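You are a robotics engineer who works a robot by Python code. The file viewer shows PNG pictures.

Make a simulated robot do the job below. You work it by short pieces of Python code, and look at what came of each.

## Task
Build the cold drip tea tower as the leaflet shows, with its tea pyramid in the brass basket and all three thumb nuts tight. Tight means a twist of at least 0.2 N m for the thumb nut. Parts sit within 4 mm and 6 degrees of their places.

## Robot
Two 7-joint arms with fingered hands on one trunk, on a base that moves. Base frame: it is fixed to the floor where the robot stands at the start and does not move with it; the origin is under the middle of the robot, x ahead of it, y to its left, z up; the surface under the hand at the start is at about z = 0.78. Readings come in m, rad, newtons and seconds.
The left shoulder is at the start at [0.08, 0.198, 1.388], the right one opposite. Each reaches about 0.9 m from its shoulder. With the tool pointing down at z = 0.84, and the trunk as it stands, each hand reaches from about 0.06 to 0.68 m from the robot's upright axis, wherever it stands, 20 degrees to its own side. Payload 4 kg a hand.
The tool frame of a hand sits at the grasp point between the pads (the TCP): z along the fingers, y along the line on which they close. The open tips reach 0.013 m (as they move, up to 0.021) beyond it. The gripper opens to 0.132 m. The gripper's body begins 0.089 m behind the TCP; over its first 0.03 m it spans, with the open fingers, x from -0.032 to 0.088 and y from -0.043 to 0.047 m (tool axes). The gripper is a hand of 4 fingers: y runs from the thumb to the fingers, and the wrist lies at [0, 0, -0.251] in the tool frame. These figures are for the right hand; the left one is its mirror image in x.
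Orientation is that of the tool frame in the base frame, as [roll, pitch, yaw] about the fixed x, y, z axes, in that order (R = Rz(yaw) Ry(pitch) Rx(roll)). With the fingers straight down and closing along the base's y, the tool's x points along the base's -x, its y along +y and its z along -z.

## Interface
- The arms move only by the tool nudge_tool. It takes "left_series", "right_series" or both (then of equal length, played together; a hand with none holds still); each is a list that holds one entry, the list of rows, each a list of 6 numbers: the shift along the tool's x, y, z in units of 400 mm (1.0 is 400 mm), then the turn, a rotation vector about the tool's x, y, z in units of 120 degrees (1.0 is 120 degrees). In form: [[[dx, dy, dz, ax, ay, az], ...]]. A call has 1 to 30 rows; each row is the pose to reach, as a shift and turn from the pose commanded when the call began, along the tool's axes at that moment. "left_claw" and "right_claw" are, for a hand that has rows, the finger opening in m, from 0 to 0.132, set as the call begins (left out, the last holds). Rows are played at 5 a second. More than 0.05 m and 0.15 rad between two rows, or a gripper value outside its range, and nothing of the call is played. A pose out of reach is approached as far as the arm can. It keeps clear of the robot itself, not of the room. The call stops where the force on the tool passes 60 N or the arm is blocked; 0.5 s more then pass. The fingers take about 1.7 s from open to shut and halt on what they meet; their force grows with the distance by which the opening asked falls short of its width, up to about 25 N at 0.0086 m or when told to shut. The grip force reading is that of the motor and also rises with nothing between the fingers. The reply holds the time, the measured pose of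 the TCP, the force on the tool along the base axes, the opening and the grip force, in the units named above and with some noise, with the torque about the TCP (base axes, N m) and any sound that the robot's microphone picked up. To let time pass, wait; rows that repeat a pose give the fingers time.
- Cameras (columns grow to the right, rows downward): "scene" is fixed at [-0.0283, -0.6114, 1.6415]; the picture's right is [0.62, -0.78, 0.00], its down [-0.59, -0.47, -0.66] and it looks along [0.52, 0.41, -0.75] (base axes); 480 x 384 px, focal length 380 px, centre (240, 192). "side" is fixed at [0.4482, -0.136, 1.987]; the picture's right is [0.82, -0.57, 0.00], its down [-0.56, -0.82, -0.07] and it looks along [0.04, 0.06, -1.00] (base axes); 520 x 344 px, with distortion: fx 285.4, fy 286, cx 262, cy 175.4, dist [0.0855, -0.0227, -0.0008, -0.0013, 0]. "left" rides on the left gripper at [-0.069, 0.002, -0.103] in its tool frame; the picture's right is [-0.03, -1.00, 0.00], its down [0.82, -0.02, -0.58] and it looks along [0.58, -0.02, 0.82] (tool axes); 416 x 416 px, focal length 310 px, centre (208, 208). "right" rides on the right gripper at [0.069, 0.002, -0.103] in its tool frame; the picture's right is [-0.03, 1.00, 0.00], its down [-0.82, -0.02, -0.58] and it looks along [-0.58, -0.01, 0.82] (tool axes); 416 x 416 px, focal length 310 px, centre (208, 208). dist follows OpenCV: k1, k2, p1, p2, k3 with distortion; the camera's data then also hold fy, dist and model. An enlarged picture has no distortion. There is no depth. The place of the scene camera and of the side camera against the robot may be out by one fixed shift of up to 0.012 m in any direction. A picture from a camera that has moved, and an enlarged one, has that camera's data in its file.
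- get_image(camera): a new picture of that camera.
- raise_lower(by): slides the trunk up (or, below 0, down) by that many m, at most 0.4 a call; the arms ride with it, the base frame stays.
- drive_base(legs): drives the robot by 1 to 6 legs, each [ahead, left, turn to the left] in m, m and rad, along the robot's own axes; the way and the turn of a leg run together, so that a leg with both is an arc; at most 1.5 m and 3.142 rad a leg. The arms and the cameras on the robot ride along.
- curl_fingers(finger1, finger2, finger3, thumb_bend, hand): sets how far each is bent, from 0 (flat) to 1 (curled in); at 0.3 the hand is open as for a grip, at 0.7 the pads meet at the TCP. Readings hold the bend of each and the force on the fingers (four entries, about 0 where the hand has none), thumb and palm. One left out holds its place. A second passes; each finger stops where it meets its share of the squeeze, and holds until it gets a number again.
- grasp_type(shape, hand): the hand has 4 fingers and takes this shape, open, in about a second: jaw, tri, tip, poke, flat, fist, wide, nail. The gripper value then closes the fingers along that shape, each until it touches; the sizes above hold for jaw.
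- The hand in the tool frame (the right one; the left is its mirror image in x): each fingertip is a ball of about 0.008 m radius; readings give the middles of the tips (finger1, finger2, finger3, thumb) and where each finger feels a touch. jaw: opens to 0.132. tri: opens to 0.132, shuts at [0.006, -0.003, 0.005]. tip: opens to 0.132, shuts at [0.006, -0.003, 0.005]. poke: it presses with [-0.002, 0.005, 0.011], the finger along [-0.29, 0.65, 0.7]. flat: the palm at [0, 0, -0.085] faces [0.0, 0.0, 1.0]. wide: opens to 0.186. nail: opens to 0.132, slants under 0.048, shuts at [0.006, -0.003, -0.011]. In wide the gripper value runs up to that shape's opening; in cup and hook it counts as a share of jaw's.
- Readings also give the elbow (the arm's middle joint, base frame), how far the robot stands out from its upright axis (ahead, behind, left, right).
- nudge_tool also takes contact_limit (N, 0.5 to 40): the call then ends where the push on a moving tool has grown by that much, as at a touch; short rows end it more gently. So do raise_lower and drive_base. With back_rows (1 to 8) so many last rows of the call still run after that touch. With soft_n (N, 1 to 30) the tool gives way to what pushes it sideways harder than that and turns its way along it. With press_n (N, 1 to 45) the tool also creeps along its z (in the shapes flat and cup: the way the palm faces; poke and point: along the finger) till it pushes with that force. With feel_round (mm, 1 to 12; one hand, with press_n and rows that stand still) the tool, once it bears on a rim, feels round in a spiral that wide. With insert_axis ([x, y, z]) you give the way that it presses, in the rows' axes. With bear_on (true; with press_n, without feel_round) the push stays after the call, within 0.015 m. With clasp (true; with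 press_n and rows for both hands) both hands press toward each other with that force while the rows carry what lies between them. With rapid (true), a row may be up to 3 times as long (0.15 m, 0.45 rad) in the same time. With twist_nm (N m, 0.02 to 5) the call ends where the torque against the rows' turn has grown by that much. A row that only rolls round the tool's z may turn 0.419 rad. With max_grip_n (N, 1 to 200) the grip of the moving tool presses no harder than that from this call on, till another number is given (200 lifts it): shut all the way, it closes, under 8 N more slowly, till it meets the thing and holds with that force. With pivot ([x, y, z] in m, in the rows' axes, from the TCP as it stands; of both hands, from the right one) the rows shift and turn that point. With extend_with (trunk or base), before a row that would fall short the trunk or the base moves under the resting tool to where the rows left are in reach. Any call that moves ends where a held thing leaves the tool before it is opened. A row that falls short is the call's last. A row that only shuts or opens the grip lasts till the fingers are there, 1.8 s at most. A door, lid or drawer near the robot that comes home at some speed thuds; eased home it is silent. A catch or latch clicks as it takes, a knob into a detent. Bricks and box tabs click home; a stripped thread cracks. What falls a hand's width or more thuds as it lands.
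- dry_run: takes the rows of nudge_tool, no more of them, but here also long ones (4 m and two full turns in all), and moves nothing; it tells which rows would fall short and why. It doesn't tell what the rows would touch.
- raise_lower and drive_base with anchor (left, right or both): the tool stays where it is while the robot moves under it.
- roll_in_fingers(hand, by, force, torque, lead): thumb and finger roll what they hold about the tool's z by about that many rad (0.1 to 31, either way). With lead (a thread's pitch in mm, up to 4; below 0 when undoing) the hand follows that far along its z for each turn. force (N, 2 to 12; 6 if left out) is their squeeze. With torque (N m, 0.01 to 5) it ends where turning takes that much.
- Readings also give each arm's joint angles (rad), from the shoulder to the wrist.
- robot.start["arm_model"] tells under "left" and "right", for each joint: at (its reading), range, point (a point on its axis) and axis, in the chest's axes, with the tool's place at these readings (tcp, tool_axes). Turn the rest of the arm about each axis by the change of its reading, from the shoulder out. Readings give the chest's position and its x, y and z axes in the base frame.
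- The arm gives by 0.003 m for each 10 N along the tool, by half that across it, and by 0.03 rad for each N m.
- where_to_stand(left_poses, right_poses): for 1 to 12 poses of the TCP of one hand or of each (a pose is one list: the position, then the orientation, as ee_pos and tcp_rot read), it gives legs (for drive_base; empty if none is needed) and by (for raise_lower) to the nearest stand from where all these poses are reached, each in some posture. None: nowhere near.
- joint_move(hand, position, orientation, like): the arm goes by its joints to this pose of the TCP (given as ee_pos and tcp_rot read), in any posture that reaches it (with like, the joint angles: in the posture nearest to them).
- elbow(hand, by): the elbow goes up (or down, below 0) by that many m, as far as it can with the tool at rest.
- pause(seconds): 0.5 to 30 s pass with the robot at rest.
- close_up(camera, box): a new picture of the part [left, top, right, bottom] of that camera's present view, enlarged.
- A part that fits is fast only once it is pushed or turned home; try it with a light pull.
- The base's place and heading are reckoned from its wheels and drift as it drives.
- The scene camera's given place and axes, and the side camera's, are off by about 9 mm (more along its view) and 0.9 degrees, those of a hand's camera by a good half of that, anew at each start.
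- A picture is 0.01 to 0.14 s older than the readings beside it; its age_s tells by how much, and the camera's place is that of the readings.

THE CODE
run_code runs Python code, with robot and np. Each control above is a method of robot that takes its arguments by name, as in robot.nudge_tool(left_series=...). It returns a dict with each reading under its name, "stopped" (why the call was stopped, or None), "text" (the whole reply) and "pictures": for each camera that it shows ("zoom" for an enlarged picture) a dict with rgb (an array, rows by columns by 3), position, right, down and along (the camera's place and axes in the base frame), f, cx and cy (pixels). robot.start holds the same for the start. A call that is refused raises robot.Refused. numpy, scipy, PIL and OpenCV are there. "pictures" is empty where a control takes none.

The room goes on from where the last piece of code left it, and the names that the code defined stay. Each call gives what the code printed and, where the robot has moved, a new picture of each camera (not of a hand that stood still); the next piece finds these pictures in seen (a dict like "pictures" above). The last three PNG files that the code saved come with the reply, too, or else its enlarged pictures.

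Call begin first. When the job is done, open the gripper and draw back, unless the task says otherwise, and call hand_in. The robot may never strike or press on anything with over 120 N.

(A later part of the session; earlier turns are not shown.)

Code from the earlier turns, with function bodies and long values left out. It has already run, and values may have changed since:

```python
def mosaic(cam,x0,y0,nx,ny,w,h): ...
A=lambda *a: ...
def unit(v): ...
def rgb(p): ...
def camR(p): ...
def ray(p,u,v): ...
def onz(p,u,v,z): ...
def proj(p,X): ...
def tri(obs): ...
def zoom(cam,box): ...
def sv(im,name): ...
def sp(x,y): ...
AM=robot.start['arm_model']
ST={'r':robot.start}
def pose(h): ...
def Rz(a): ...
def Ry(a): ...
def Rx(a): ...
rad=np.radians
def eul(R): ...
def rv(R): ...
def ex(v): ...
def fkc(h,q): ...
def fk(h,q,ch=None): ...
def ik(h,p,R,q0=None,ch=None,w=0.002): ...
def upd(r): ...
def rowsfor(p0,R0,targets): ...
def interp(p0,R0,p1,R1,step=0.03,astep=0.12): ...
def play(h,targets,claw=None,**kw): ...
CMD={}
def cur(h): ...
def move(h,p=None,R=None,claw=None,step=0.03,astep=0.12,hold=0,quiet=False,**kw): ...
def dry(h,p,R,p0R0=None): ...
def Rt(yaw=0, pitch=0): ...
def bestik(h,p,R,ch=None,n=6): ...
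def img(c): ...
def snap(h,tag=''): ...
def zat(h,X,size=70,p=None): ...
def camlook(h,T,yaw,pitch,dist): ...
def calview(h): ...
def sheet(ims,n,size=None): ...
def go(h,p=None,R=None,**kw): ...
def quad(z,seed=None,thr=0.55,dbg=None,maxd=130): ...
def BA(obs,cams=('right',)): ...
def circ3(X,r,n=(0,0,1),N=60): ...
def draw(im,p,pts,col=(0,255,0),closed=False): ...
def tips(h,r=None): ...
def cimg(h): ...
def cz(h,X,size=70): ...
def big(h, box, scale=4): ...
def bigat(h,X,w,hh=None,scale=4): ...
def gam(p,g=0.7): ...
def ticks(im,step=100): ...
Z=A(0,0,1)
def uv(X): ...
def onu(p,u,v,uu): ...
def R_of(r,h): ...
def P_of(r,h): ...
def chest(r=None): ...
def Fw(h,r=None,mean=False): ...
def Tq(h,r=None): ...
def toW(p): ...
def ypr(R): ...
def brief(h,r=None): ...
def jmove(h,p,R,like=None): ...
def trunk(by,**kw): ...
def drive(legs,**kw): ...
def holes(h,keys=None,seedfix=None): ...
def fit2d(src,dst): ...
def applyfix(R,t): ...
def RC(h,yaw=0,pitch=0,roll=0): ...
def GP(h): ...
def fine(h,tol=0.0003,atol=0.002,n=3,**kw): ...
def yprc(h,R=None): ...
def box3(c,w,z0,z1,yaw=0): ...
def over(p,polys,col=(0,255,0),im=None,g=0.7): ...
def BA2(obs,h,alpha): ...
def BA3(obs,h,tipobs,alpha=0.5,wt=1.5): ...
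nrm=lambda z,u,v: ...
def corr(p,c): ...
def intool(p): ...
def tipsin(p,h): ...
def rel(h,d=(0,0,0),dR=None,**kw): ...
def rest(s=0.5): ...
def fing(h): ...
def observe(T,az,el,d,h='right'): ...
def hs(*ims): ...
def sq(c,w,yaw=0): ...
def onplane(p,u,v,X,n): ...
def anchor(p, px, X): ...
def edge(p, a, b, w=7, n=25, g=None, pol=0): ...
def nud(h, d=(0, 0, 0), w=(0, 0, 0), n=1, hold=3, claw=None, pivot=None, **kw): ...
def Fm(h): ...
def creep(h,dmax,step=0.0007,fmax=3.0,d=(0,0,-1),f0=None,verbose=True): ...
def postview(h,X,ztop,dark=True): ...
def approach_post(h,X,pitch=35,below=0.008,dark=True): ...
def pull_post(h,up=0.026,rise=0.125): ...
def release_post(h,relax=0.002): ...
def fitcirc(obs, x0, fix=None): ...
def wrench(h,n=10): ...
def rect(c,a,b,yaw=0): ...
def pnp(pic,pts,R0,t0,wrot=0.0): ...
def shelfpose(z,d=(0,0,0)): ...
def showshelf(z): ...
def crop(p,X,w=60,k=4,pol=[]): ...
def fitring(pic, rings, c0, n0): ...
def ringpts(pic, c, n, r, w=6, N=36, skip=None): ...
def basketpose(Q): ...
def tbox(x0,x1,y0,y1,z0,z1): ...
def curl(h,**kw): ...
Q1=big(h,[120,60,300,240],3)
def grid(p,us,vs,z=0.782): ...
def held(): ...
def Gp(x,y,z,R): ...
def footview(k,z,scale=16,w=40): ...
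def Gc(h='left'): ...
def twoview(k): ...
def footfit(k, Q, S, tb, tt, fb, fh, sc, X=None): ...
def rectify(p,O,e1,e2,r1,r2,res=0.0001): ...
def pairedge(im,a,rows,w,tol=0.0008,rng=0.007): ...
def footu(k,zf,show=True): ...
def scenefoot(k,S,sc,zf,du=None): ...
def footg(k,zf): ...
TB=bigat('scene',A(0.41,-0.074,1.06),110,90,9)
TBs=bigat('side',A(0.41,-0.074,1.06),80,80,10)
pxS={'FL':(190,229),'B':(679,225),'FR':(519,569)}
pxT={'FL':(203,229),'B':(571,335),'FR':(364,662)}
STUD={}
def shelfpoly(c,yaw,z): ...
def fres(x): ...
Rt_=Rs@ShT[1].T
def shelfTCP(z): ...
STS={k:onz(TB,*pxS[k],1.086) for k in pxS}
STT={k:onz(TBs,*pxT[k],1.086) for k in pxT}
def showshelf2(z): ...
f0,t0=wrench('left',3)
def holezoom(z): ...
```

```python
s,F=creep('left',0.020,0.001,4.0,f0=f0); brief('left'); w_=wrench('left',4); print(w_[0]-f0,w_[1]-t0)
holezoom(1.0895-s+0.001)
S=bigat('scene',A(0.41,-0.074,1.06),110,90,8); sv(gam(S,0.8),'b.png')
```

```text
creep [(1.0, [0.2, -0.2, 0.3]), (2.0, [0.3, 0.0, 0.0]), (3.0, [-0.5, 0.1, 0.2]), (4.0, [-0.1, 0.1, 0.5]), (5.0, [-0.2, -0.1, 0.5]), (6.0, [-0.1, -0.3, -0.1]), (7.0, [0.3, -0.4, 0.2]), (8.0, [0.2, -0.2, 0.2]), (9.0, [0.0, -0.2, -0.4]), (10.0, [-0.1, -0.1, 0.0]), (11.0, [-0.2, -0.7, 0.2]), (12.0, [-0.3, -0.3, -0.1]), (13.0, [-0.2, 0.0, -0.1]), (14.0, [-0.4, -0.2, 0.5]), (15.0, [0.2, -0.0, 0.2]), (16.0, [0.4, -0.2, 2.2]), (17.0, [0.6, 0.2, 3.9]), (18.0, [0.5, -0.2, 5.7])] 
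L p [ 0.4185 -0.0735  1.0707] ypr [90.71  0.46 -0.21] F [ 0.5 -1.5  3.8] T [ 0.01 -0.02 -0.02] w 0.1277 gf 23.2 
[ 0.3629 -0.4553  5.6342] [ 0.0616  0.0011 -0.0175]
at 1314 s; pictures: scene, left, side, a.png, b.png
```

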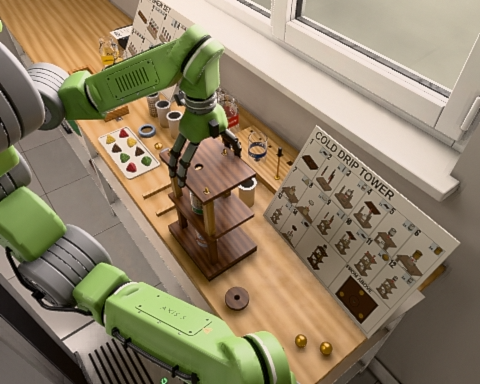

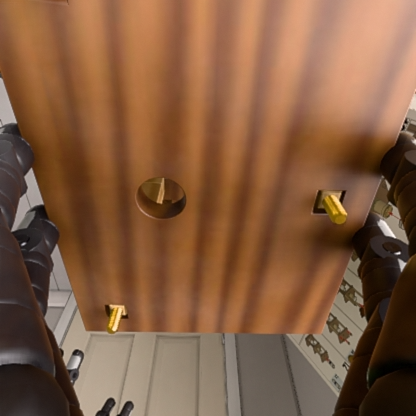

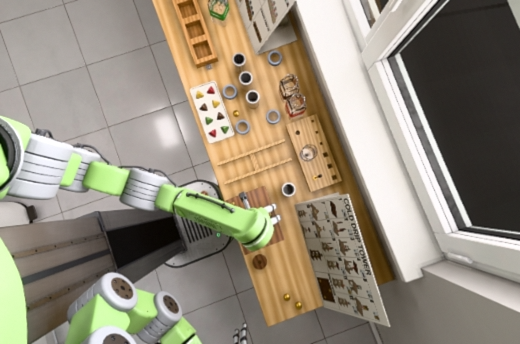

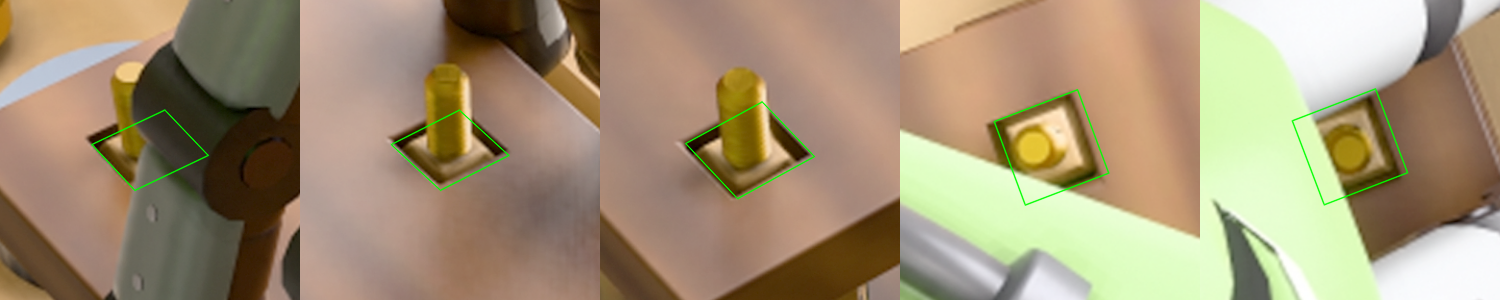

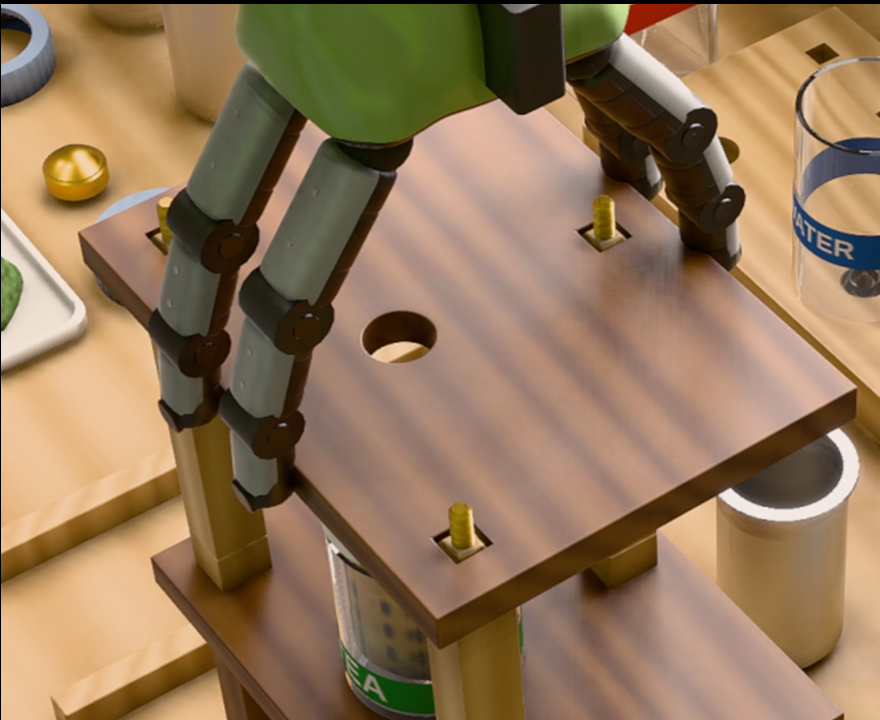

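```python
nud('left',[0,0,0.002]); move('left',claw=0.155,hold=4)
go('left',cur('left')[0]+A(0,0,0.048),step=0.012,contact_limit=4)
go('left',A(0.55,0.10,1.122),step=0.025,quiet=True)
r=upd(robot.grasp_type(shape='jaw',hand='left'))
go('left',A(0.56,0.22,1.06),RC('left',-70,0),step=0.03)
go('right',A(0.33,-0.36,1.02),RC('right',60,42),step=0.035); rest(0.5)
Q=bigat('right',A(0.41,-0.074,1.03),220,200,4); sv(gam(Q,0.75)[::-1,::-1].copy(),'a.png')
```

```text
L p [ 0.4203 -0.0742  1.0702] ypr [90.82  0.46 -0.21] F [-0.8 -0.5  0. ] T [-0.03  0.02  0.01] w 0.1537 gf 0.1 
L p [ 0.4195 -0.0741  1.1184] ypr [90.82  0.46 -0.21] F [-0.4 -0.2 -0.9] T [-0.01  0.05  0.02] w 0.1537 gf 0.1 
L p [0.5593 0.2199 1.0608] ypr [110.02   0.17  -0.15] F [ 0.9 -0.1 -0.5] T [ 0.02  0.01 -0.03] w 0.1317 gf 0.1 
R p [ 0.3305 -0.3597  1.0187] ypr [59.65 42.17 -0.03] F [-0.7  0.8  1. ] T [ 0.   -0.01  0.03] w 0.1317 gf 0.0
at 1327 s; pictures: scene, right, left, side, a.png
```

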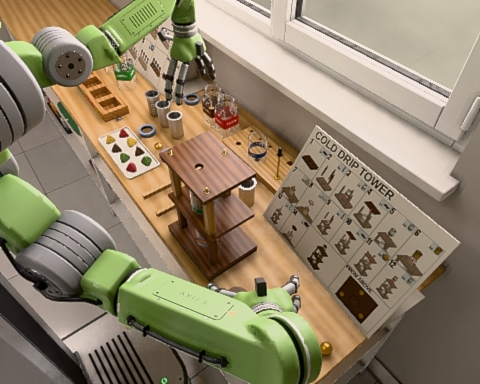

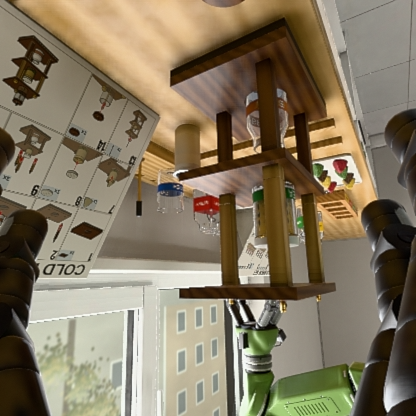

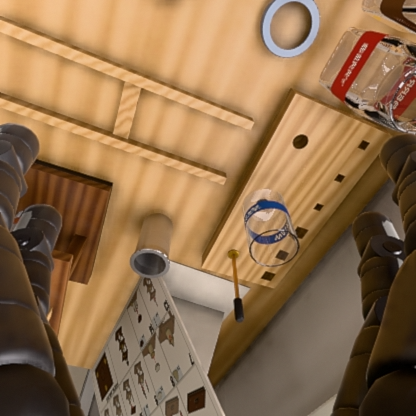

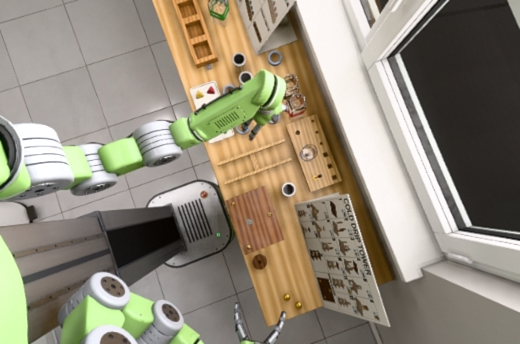

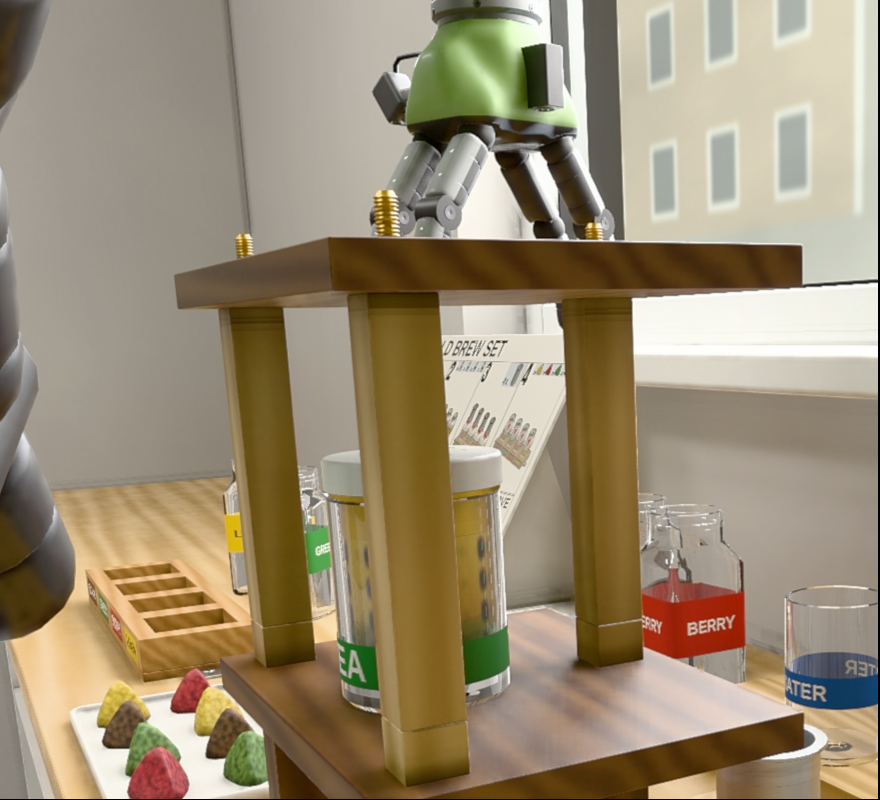

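```python
r=drive([[-0.12,0,0]]); brief('left'); brief('right'); print(chest()[0])
go('right',A(0.30,-0.42,1.05),RC('right',30,5),step=0.035)
for h,k,yaw in [('left','FL',-60),('left','B',-60),('left','FR',-60),('right','FR',30),('right','B',30),('right','FL',30)]:
    X=STUD[k]; print(h,k,dry(h,A(X[0],X[1],1.115),RC(h,yaw,0))[:200].split('\n')[0])
for h in ('left','right'):
    p,R,pts,axs=fkc(h,AM[h]['at']); print(h,'j7 axis in tool',R.T@axs[6],'point',R.T@(pts[6]-p),ST['r'][h+'_joint angles'])
```

```text
odo [-0.1176, 0.0229, -0.238] None
L p [0.4399 0.2202 1.0627] ypr [110.02   0.17  -0.26] F [0.3 0.9 0. ] T [ 0.01  0.02 -0.02] w 0.1317 gf 0.0 
R p [ 0.2102 -0.3595  1.02  ] ypr [59.83 42.23 -0.15] F [ 0.1  0.8 -0.2] T [-0.01  0.02 -0.02] w 0.1317 gf 0.0 
[-0.1173 -0.0072  1.4324]
R p [ 0.302  -0.4188  1.0494] ypr [30.15  4.93 -0.09] F [ 0.1 -0.7 -0.2] T [-0.01 -0.   -0.03] w 0.1317 gf 0.0 
left FL every row is in reach
left B every row is in reach
left FR every row is in reach
right FR every row is in reach
right B every row is in reach
right FL every row is in reach
left j7 axis in tool [-0.  0. -1.] point [-0.      0.     -0.1814] [0.045, 0.047, 1.222, 0.63, 2.204, 2.431, -0.641]
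right j7 axis in tool [0. 0. 1.] point [ 0.0001 -0.0001 -0.1813] [0.634, -0.346, 1.255, 1.11, 2.149, 2.618, -0.62]
at 1332 s; pictures: scene, right, left, side
```

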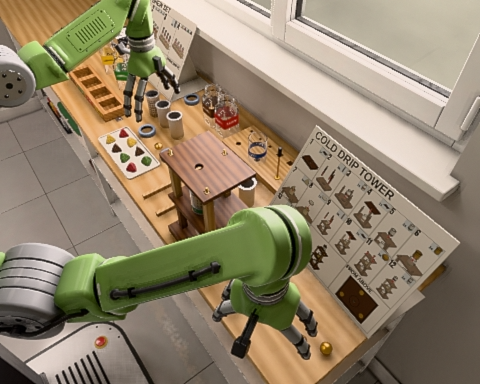

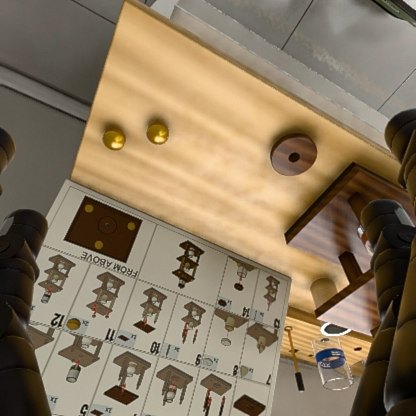

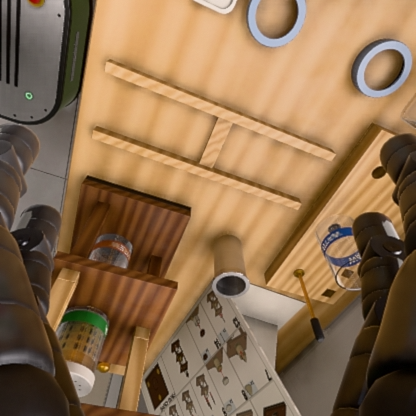

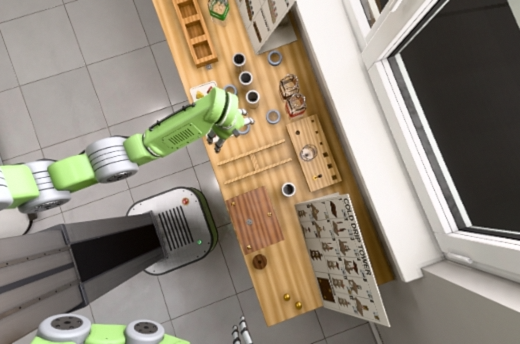

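```python
trunk(-0.09); brief('left')
N1=A(0.4191,-0.4218,0.793); N2=A(0.452,-0.4668,0.793)
go('right',A(0.34,-0.40,0.90),RC('right',-10,25),step=0.03,quiet=True)
go('right',A(0.375,-0.415,0.835),RC('right',-10,40),step=0.02); rest(0.5)
Q1=bigat('right',N1,110,110,6); sv(ticks(gam(Q1,0.8)[::1,::1].copy(),50),'a.png')
print(Q1['position'])
```

```text
chest [-0.1134 -0.0075  1.3452] None
L p [0.4428 0.2204 0.9706] ypr [110.02   0.17  -0.26] F [-0.7 -0.2 -0.4] T [ 0.02 -0.01 -0.02] w 0.1317 gf 0.1 
Traceback (most recent call last):
  File "code173", line 4, in <module>
    go('right',A(0.375,-0.415,0.835),RC('right',-10,40),step=0.02); rest(0.5)
    ~~^^^^^^^^^^^^^^^^^^^^^^^^^^^^^^^^^^^^^^^^^^^^^^^^^^^^^^^^^^^^
  File "code13", line 6, in go
    raise RuntimeError('DRY: '+t)
RuntimeError: DRY: right hand would fall short: row 2 (row 2: joint 5 at its end (1 is at the shoulder); short by 0.037 m and 0.122 rad; another posture of the arm reaches the last pose; with extend_with the robot looks for a place from which the rows are in reach)
right fingertips at the last pose, as now bent (base frame): [[0.283, -0.422, 0.821], [0.307, -0.433, 0.845], [0.246, -0.568, 0.844], [0.221, -0.557, 0.821]]
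at 1336 s; pictures: scene, right, left, side
```

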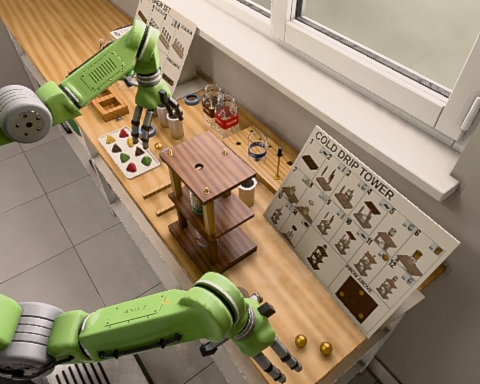

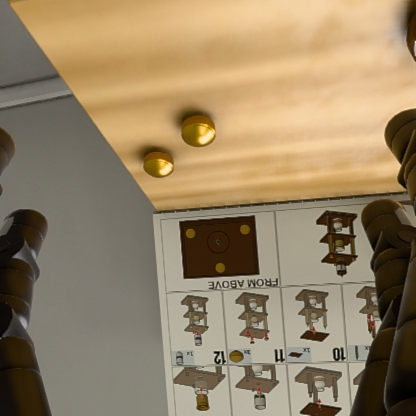

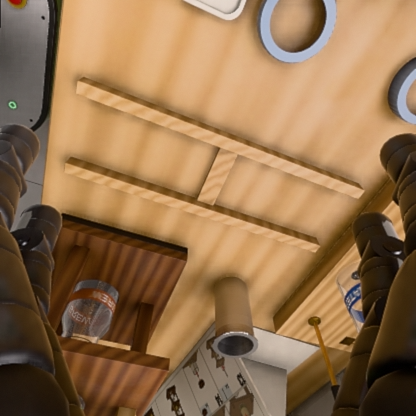

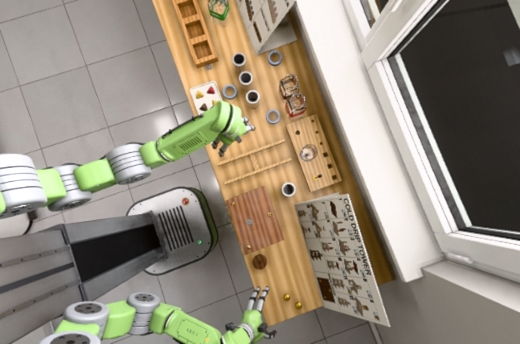

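```python
rest(0.5); Q1=bigat('right',N1,70,70,8); print(Q1['position'],ST['r']['right_joint angles'])
R=RC('right',-54,0)
go('right',A(N1[0],N1[1],0.89),R,step=0.025,quiet=True)
r=upd(robot.grasp_type(shape='nail',hand='right')); move('right',claw=0.03,hold=3,quiet=True)
go('right',A(N1[0],N1[1],0.83),R,step=0.015); rest(0.5); print(ST['r']['right_joint angles'])
Q2=bigat('right',N1,110,110,6)
def nutpoly(c,zb=0.782): return [circ3(A(c[0],c[1],zb+z),0.0135,Z) for z in (0.003,0.0115)]
sv(hs(ticks(over(Q1,nutpoly(N1),g=0.8),50),ticks(over(Q2,nutpoly(N1),g=0.8),50)),'a.png')
```

```text
[ 0.2441 -0.3781  0.9633] [0.599, -0.358, 0.672, 1.676, 2.69, 1.923, 0.572]
R p [ 0.419  -0.4216  0.833 ] ypr [-54.03  -0.    -0.15] F [-0.4  0.5  0.1] T [-0.02 -0.01  0.03] w 0.0293 gf 0.1 
[0.461, 0.333, 0.387, 0.972, 2.433, 2.086, 1.356]
at 1345 s; pictures: scene, right, side, a.png
```

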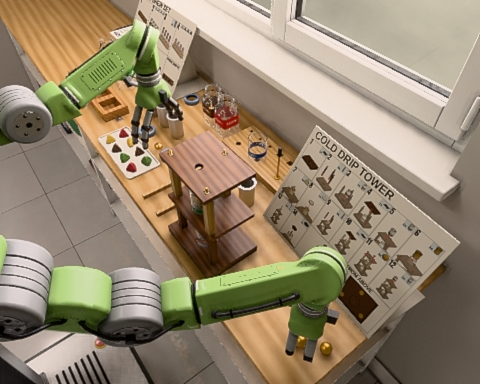

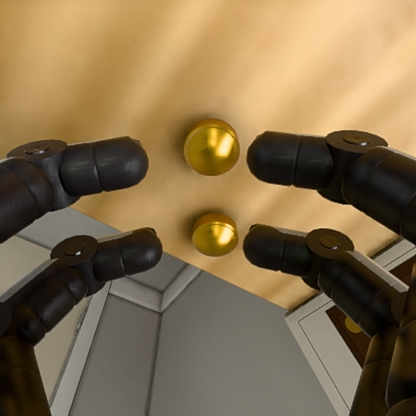

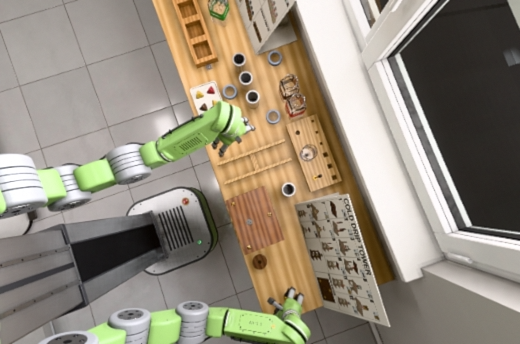

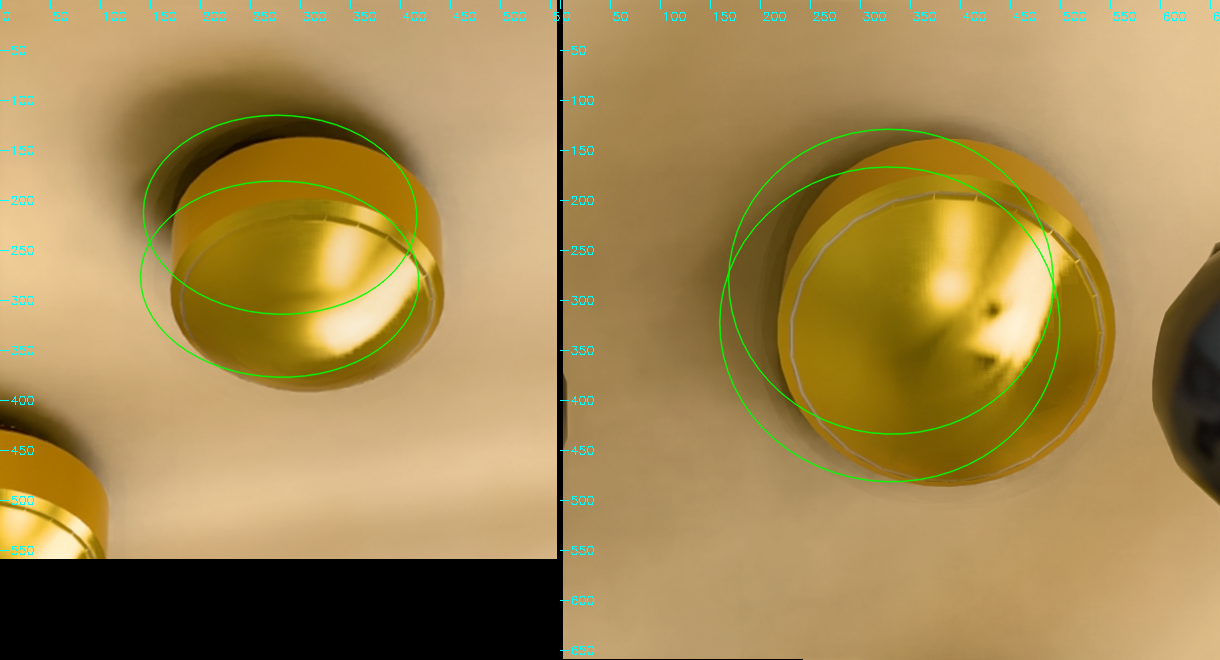

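```python
o1=[(Q1,[(170,293),(444,293),(305,200)])]; o2=[(Q2,[(218,330),(555,327),(385,174),(386,487)])]
print(fitcirc(o1+o2,[*N1,0.0135])); c,e=fitcirc(o2,[*N1,0.0135],fix={2:0.7935}); print(c,e,Q2['pt'])
Tm=tipsin(Q2,'right').mean(0); print('tips mid',Tm)
d=c[:3]-Q2['pt']; 
rel('right',[d[0],d[1],-0.02],step=0.01,quiet=True); rest(0.5)
Q2=big('right',[110,100,310,300],3.5); T=tipsin(Q2,'right'); G=T.copy(); G[:,2]=0.7935
sv(ticks(over(Q2,[circ3(g,0.008,Z) for g in G]+[circ3(A(*Q2['pt'][:2],0.7935),0.0135,Z)]+[circ3(g,0.008,g-Q2['position']) for g in T],g=0.8),50),'a.png')
```

```text
(array([ 0.4235, -0.4202,  0.7921,  0.0136]), np.float64(0.1))
[ 0.4231 -0.4197  0.7935  0.0134] 0.04 [ 0.4179 -0.4212  0.8324]
tips mid [ 0.4179 -0.4211  0.8435]
at 1346 s; pictures: scene, right, side, a.png
```

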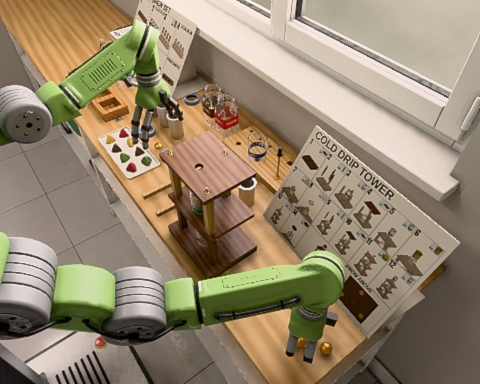

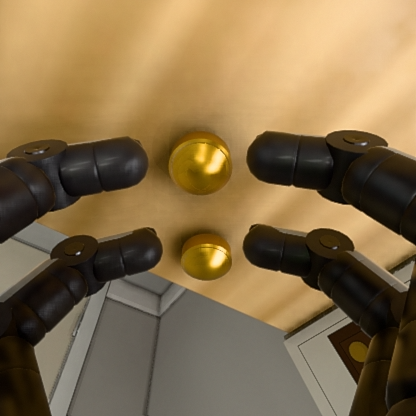

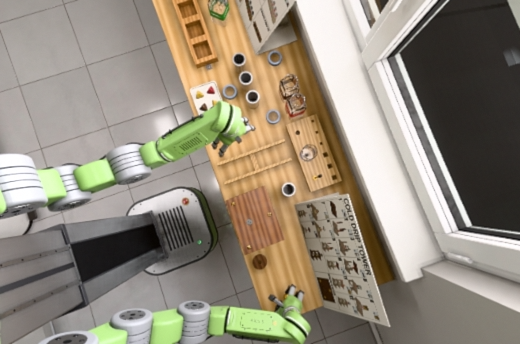

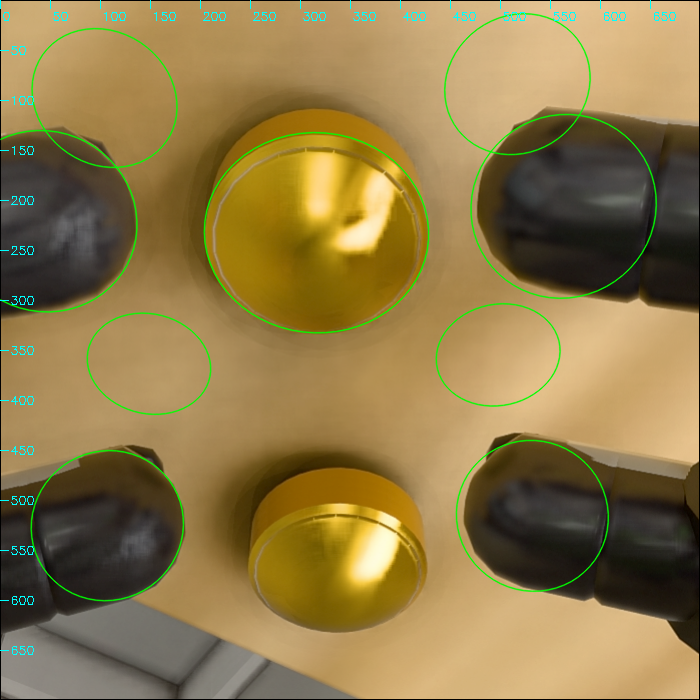

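```python
r=rel('right',[0,0,-0.027],step=0.005,contact_limit=3)
f0,t0=wrench('right',3)
s,F=creep('right',0.010,0.001,1.0,f0=f0); brief('right'); zt=pose('right')[0][2]
nud('right',[0,0,0.001])
r=move('right',claw=0.0,hold=6,max_grip_n=10); fing('right'); print(Fm('right')-f0)
r=rel('right',[0,0,0.02],step=0.005); fing('right'); print(wrench('right',4)[0]-f0)
Q2=big('right',[110,110,310,310],3.5); sv(ticks(gam(Q2,0.8),50),'a.png')
```

```text
R p [ 0.4233 -0.4206  0.7862] ypr [-54.03  -0.    -0.15] F [ 0.3 -1.1 -0.3] T [0. 0. 0.] w 0.0293 gf 0.0 
creep [(1.0, [-0.2, 0.2, 0.1]), (2.0, [-0.3, -0.1, -0.2]), (3.0, [0.1, 0.1, 0.1]), (4.0, [0.0, 0.3, -0.2]), (5.0, [0.1, 0.4, 0.3]), (6.0, [0.1, 0.5, -0.1]), (7.0, [-0.3, 0.3, 0.0]), (8.0, [-0.4, 0.2, 1.0]), (9.0, [0.6, 1.2, 2.6])] 
R p [ 0.4249 -0.4207  0.7775] ypr [-54.03  -0.    -0.03] F [-0.4  0.6  2.2] T [ 0.01 -0.07  0.  ] w 0.0301 gf 0.1 
R p [ 0.4238 -0.4201  0.7748] ypr [-54.09  -0.06  -0.09] F [0.8 1.6 0.2] T [-0.01 -0.   -0.03] w 0.0 gf 10.0 
  ff [0.0, 0.0, 0.0, 0.0, 0.0, 0.0] tips [[0.0181, 0.0043, -0.0128], [-0.0179, 0.0055, -0.0122], [-0.018, -0.0073, -0.0115], [0.0173, -0.0085, -0.0126]] {'right_touch': [[0.0176, 0.0178, -0.0032], [-0.0188, 0.0182, -0.0029], None, None]}
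[0.0621 0.2016 1.9667]
R p [ 0.4245 -0.4197  0.7981] ypr [-54.09  -0.06  -0.09] F [ 0.4  0.1 -0.5] T [ 0.01 -0.02  0.02] w 0.0001 gf 10.2 
  ff [0.0, 0.1, 0.1, 0.0, 0.0, 0.0] tips [[0.0179, 0.0039, -0.0121], [-0.0181, 0.005, -0.0108], [-0.0176, -0.0059, -0.0113], [0.0179, -0.0071, -0.0124]] {'right_touch': [[0.0176, 0.0178, -0.0032], [-0.0188, 0.0182, -0.0029], None, None]}
[-0.0945  0.1075 -0.3708]
at 1364 s; pictures: scene, right, side, a.png
```

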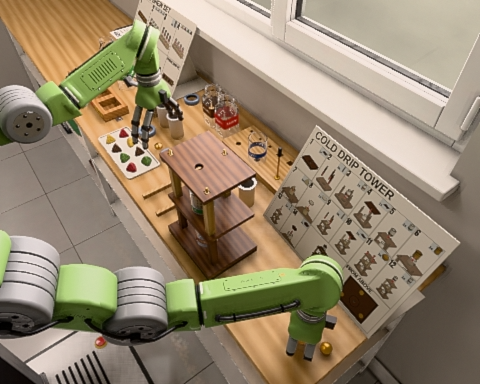

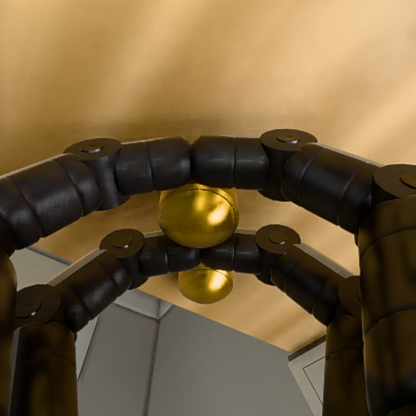

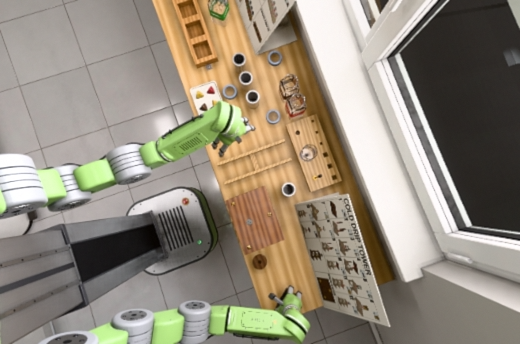

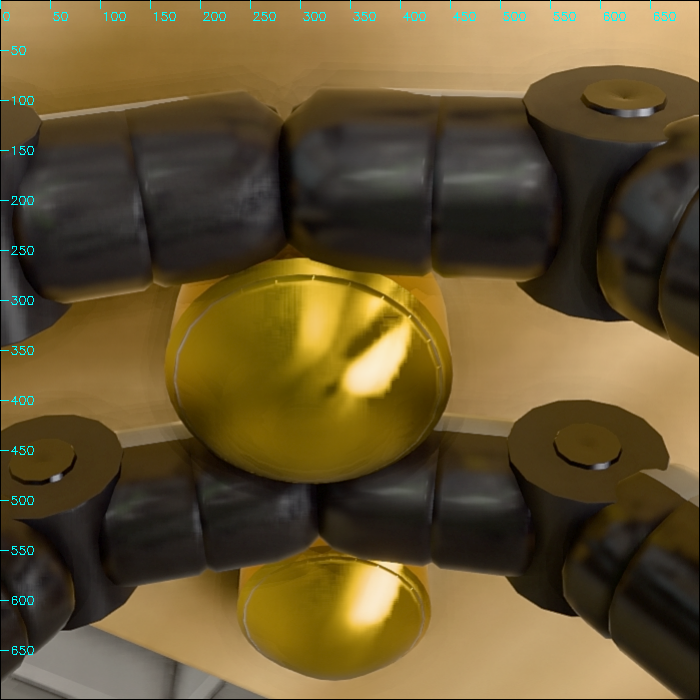

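```python
Pt=intool(Q2)
pts=[(166,372),(452,366),(305,258),(310,483),(195,300),(420,295),(205,445),(412,442)]
c,n,e=fitring(Pt,[(0.0135,0,pts)],A(0,0,-0.015),Z); print(c,n,e)
print(fitcirc([(Pt,pts)],[0,0,-0.015,0.0135],fix={3:0.0135}))
S=bigat('scene',pose('right')[0]+0.015*Z,50,40,12); sv(gam(S,0.7),'a.png')
print({k:v for k,v in ST['r'].items() if k.startswith('right') and 'angles' not in k})
```

```text
[-0.0005 -0.0001 -0.0153] [ 0.0177 -0.0438  0.9989] 0.2526111060160343
(array([-0.0008, -0.0002, -0.0148,  0.0135]), np.float64(0.45))
{'right_ee_pos': [0.3084, -0.5107, 0.798], 'right_tcp_rot': [-3.14, -0.001, 1.948], 'right_ft_force': [0.5, -0.4, -0.3], 'right_ft_torque': [0.03, -0.01, 0.04], 'right_grip_width': 0.0001, 'right_finger_force': 9.8, 'right_shape': 'nail', 'right_bend': [0.77, 0.76, 0.75, 0.87], 'right_finger forces': [0.0, 0.0, 0.0, 0.1, 0.1, 0.0], 'right_fingertips': [[0.0179, 0.0039, -0.0121], [-0.0181, 0.005, -0.0108], [-0.0176, -0.0059, -0.0113], [0.0179, -0.0071, -0.0124]], 'right_elbow': [0.0685, -0.3123, 1.0839], 'right_mean force': [0.02, 0.05, -0.52], "right joints allow a turn about the tool's z of": [1.571, -4.538], 'right_touch': [[0.0176, 0.0178, -0.0032], [-0.0188, 0.0182, -0.0029], None, None], 'right hand out of reach, approached as far as the arm can': 'row 1'}
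at 1364 s; pictures: a.png
```

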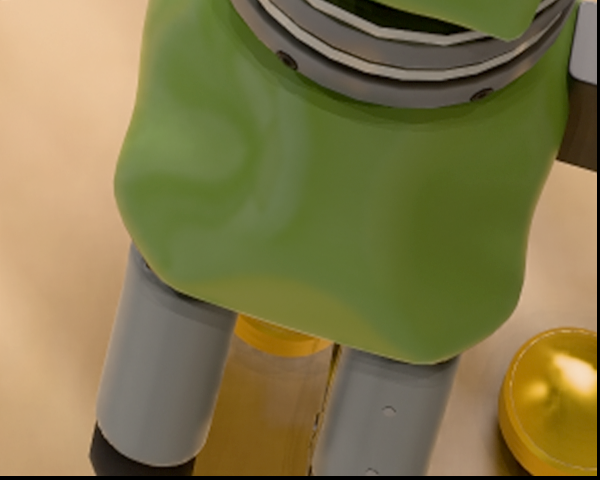

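```python
r=rel('right',[0.008,0.065,0],step=0.012)
r=rel('right',[0,0,-0.015],step=0.004,contact_limit=2)
s,F=creep('right',0.008,0.001,0.9,f0=f0); brief('right')
nud('right',[0,0,0.0005]); move('right',claw=0.012,hold=3,quiet=True); move('right',claw=0.040,hold=3,quiet=True)
go('right',cur('right')[0]+A(0,0,0.03),step=0.01,quiet=True)
p,R=cur('right'); go('right',p-R@A(0.018,0,0),step=0.01); rest(0.5)
Q2=big('right',[110,20,310,220],3.5); T=tipsin(Q2,'right'); G=T.copy(); G[:,2]=0.7935; Gm=(G[0]+G[3])/2
sv(ticks(over(Q2,[circ3(g,0.008,Z) for g in G]+[circ3(Gm,0.0135,Z)],g=0.8),50),'a.png')
```

```text
R p [ 0.4316 -0.3542  0.7988] ypr [-54.09   0.06  -0.09] F [ 0.2  0.9 -0.4] T [0.   0.   0.07] w 0.0001 gf 10.2 
R p [ 0.4303 -0.3552  0.7817] ypr [-54.09  -0.06  -0.09] F [-0.1 -0.3 -0.6] T [-0.    0.01  0.03] w 0.0001 gf 10.5 
creep [(1.0, [-0.3, 0.1, -0.7]), (2.0, [-0.4, 0.1, -0.6]), (3.0, [0.2, 0.3, -0.5]), (4.0, [-0.1, 0.3, -0.5]), (5.0, [-0.1, 0.1, -0.6]), (6.0, [0.2, 0.7, 1.2])] 
R p [ 0.433  -0.3546  0.778 ] ypr [-54.09   0.06  -0.09] F [1.3 1.1 0.9] T [-0.01 -0.01  0.02] w 0.0001 gf 10.3 
R p [ 0.4419 -0.3701  0.8066] ypr [-54.09  -0.11  -0.09] F [-0.1  0.3 -0.9] T [0.01 0.01 0.01] w 0.0406 gf 0.0
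at 1379 s; pictures: scene, right, side, a.png
```

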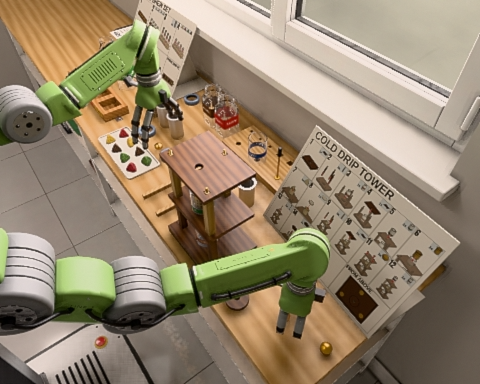

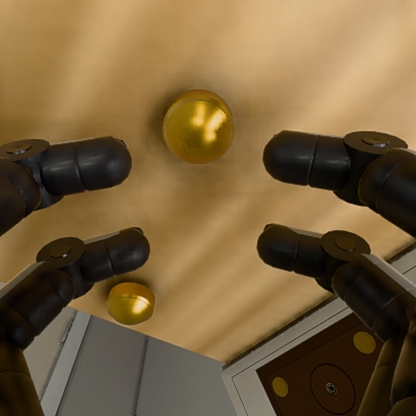

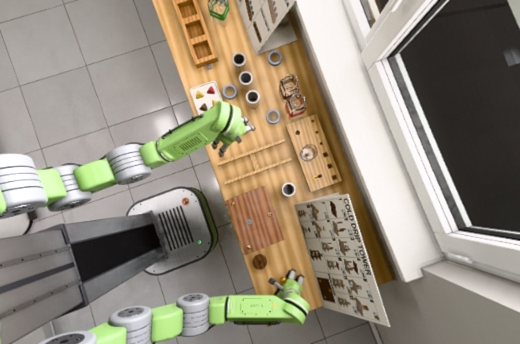

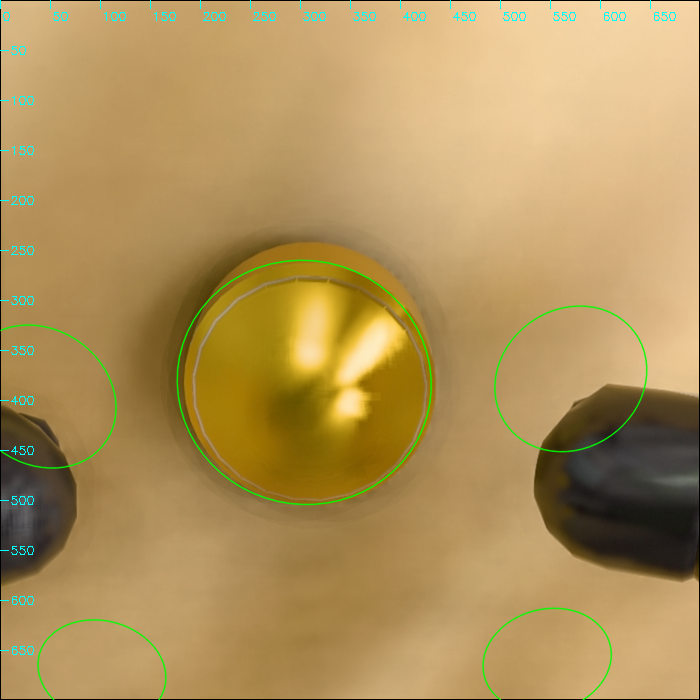

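```python
p,R=cur('right'); r=rel('right',R@A(0.0002,0.0006,0)+A(0,0,-0.023),step=0.005,contact_limit=3)
s,F=creep('right',0.010,0.001,1.0,f0=f0); brief('right')
nud('right',[0,0,0.0018])
r=move('right',claw=0.0,hold=6,max_grip_n=10); fing('right'); print(Fm('right')-f0)
Q2=big('right',[110,70,310,270],3); pa=pose('right'); print('pinch',pa[0]+pa[1]@A(0.018,0,0),ST['r']['right_joint angles'])
t_a=ST['r']['text'][:200]; print(t_a)
r=upd(robot.roll_in_fingers(hand='right',by=3.0,force=8)); CMD.clear(); print(r['text'][:1500])
pa=pose('right'); print('pinch',pa[0]+pa[1]@A(0.018,0,0)); brief('right')
Q3=big('right',[110,70,310,270],3); sv(hs(gam(Q2,0.8),gam(Q3,0.8)),'a.png')
```

```text
R p [ 0.4428 -0.3698  0.7844] ypr [-54.09  -0.11  -0.15] F [-0.4  0.4 -0.3] T [ 0.02  0.01 -0.03] w 0.0406 gf 0.0 
creep [(1.0, [-0.1, 0.6, 0.1]), (2.0, [0.2, -0.1, -0.2]), (3.0, [-0.1, 0.1, 0.5]), (4.0, [0.2, 0.9, -0.3]), (5.0, [-0.3, 0.5, -0.0]), (6.0, [-0.4, 0.2, -0.0]), (7.0, [-0.3, -0.2, 1.4])] 
R p [ 0.4435 -0.3691  0.7771] ypr [-54.09  -0.06  -0.09] F [ 0.1 -0.9  1.5] T [-0.02  0.04  0.01] w 0.0404 gf 0.0 
R p [ 0.4447 -0.3675  0.7789] ypr [-54.09  -0.06  -0.09] F [0.9 1.  0. ] T [ 0.   -0.01 -0.01] w 0.0105 gf 9.9 
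  ff [8.4, 0.0, 0.1, 0.0, 8.4, 0.0] tips [[0.018, 0.0179, -0.0117], [-0.018, 0.0057, -0.012], [-0.0182, -0.0053, -0.0109], [0.0185, -0.0182, -0.0108]] {'right_touch': [[0.0199, 0.0127, -0.011], None, None, [0.0172, -0.0127, -0.0106]]}
[-0.2837 -0.0207  0.1067]
pinch [ 0.4342 -0.353   0.7789] [0.344, 0.429, 0.222, 0.874, 2.557, 1.847, 1.597]
time_s: 1390.7
left_ee_pos: [0.4838, 0.105, 0.971]
left_tcp_rot: [-3.139, 0.005, -1.471]
left_ft_force: [-0.9, 0.2, 0.1]
left_mean force: [0.07, 0.07, 0.01]
left_ft_torque: [0.01, 0.01, 0.02]
left_gri
time_s: 1407.4
left_ee_pos: [0.4837, 0.1051, 0.9711]
left_tcp_rot: [-3.139, 0.003, -1.471]
left_ft_force: [0.0, 0.8, 0.1]
left_mean force: [-0.07, 0.01, 0.01]
left_ft_torque: [0.03, -0.01, 0.02]
left_grip_width: 0.1317
left_finger_force: 0.0
left_shape: jaw
left_bend: [0.3, 0.3, 0.3, 0.3]
left_finger forces: [0.1, 0.0, 0.0, 0.0, 0.0, 0.1]
left_fingertips: [[-0.0171, 0.0746, 0.0043], [0.0177, 0.0747, 0.0045], [0.0186, -0.074, 0.0053], [-0.0191, -0.0736, 0.0049]]
left_joint angles: [0.045, 0.044, 1.206, 0.649, 2.203, 2.433, -0.642]
left_elbow: [0.1875, 0.1607, 1.1569]
right_ee_pos: [0.34, -0.4655, 0.7793]
right_tcp_rot: [-3.134, 0.002, 1.041]
right_ft_force: [1.2, -0.5, 0.5]
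right_mean force: [-0.19, -0.05, -0.18]
right_ft_torque: [0.01, -0.01, -0.01]
right_grip_width: 0.0177
right_finger_force: 0.0
right_shape: nail
right_bend: [0.68, 0.71, 0.71, 0.55]
right_finger forces: [4.3, 0.0, 0.0, 0.0, 4.2, 0.0]
right_fingertips: [[0.0179, 0.0188, -0.0096], [-0.0177, 0.0141, -0.0108], [-0.0174, -0.015, -0.0109], [0.0182, -0.0185, -0.0102]]
right_touch: [[0.0186, 0.0129, -0.0094], -, -, [0.0172, -0.0131, -0.0108]]
right_joint angles: [0.344, 0.461, 0.161, 0.913, 2.545, 1.868, 2.494]
right_elbow: [0.0886, -0.3012, 1.0793]
trunk travel left (down, up): [-0.755, 0.085]
robot x, y, heading: [-0.1171, 0.0228, -0.238]
stands out: [0.649, 0.275, 0.312, 0.428]
chest position: [-0.1099, 0.0223, 1.3467]
chest axes: [[0.9717, -0.2364, -0.0028], [0.2364, 0.9717, 0.0004], [0.0026, -0.0011, 1.0]]
sto
pinch [ 0.4491 -0.3508  0.7793]
R p [ 0.4441 -0.3681  0.7793] ypr [-106.06    0.11   -0.44] F [ 1.3 -0.2  0.5] T [ 0.01 -0.01 -0.01] w 0.0177 gf 0.0
at 1407 s; pictures: scene, right, side, a.png
```

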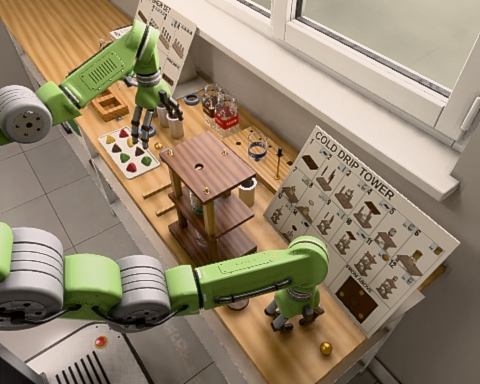

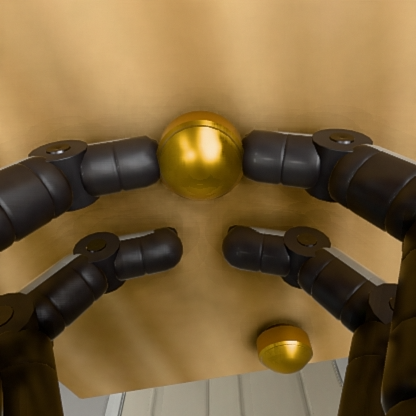

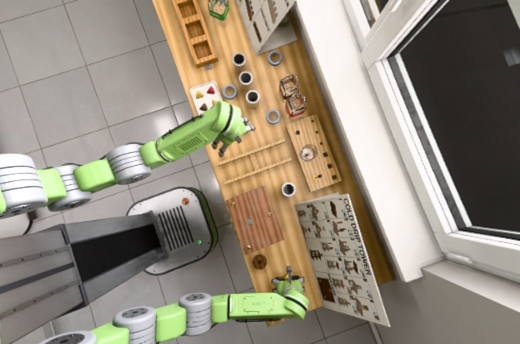

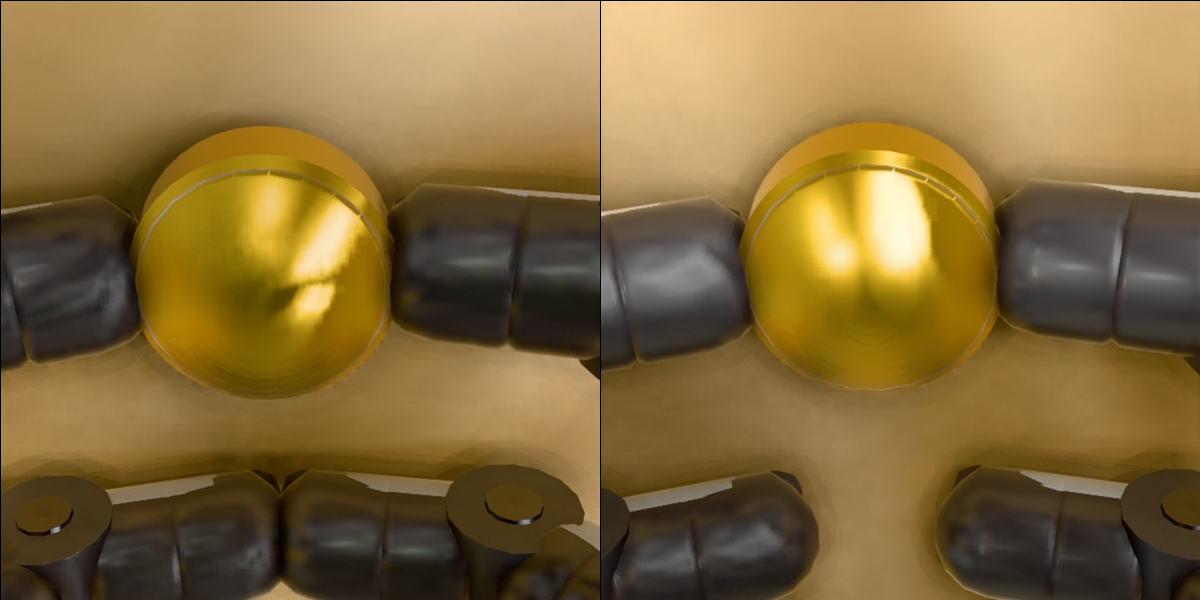

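```python
move('right',claw=0.036,hold=3,quiet=True)
p,R=cur('right'); R=RC('right',yprc('right')[0],0); move('right',p,R,hold=2,quiet=True)
def nutin(h,z0=-0.0135,x0=0.018,show=True):
    # band-top ring of the nut in the tool frame
    Q=big(h,[120,70,300,250],3.5); Pt=intool(Q); return Q,Pt
Q,Pt=nutin('right')
c0=A(0.018,0,-0.0135)
sv(ticks(over(Pt,[circ3(c0,0.0135,Z),circ3(c0+A(0,0,0.0085),0.0135,Z)],g=0.8),50),'a.png'); fing('right')
```

```text
ff [0.0, 0.0, 0.0, 0.0, 0.0, 0.0] tips [[0.0177, 0.0251, -0.0101], [-0.0181, 0.026, -0.0115], [-0.0176, -0.0255, -0.0118], [0.0191, -0.0263, -0.0117]] {'right_touch': [[0.0186, 0.0129, -0.0094], None, None, [0.0172, -0.0131, -0.0108]]}
at 1410 s; pictures: scene, right, side, a.png
```

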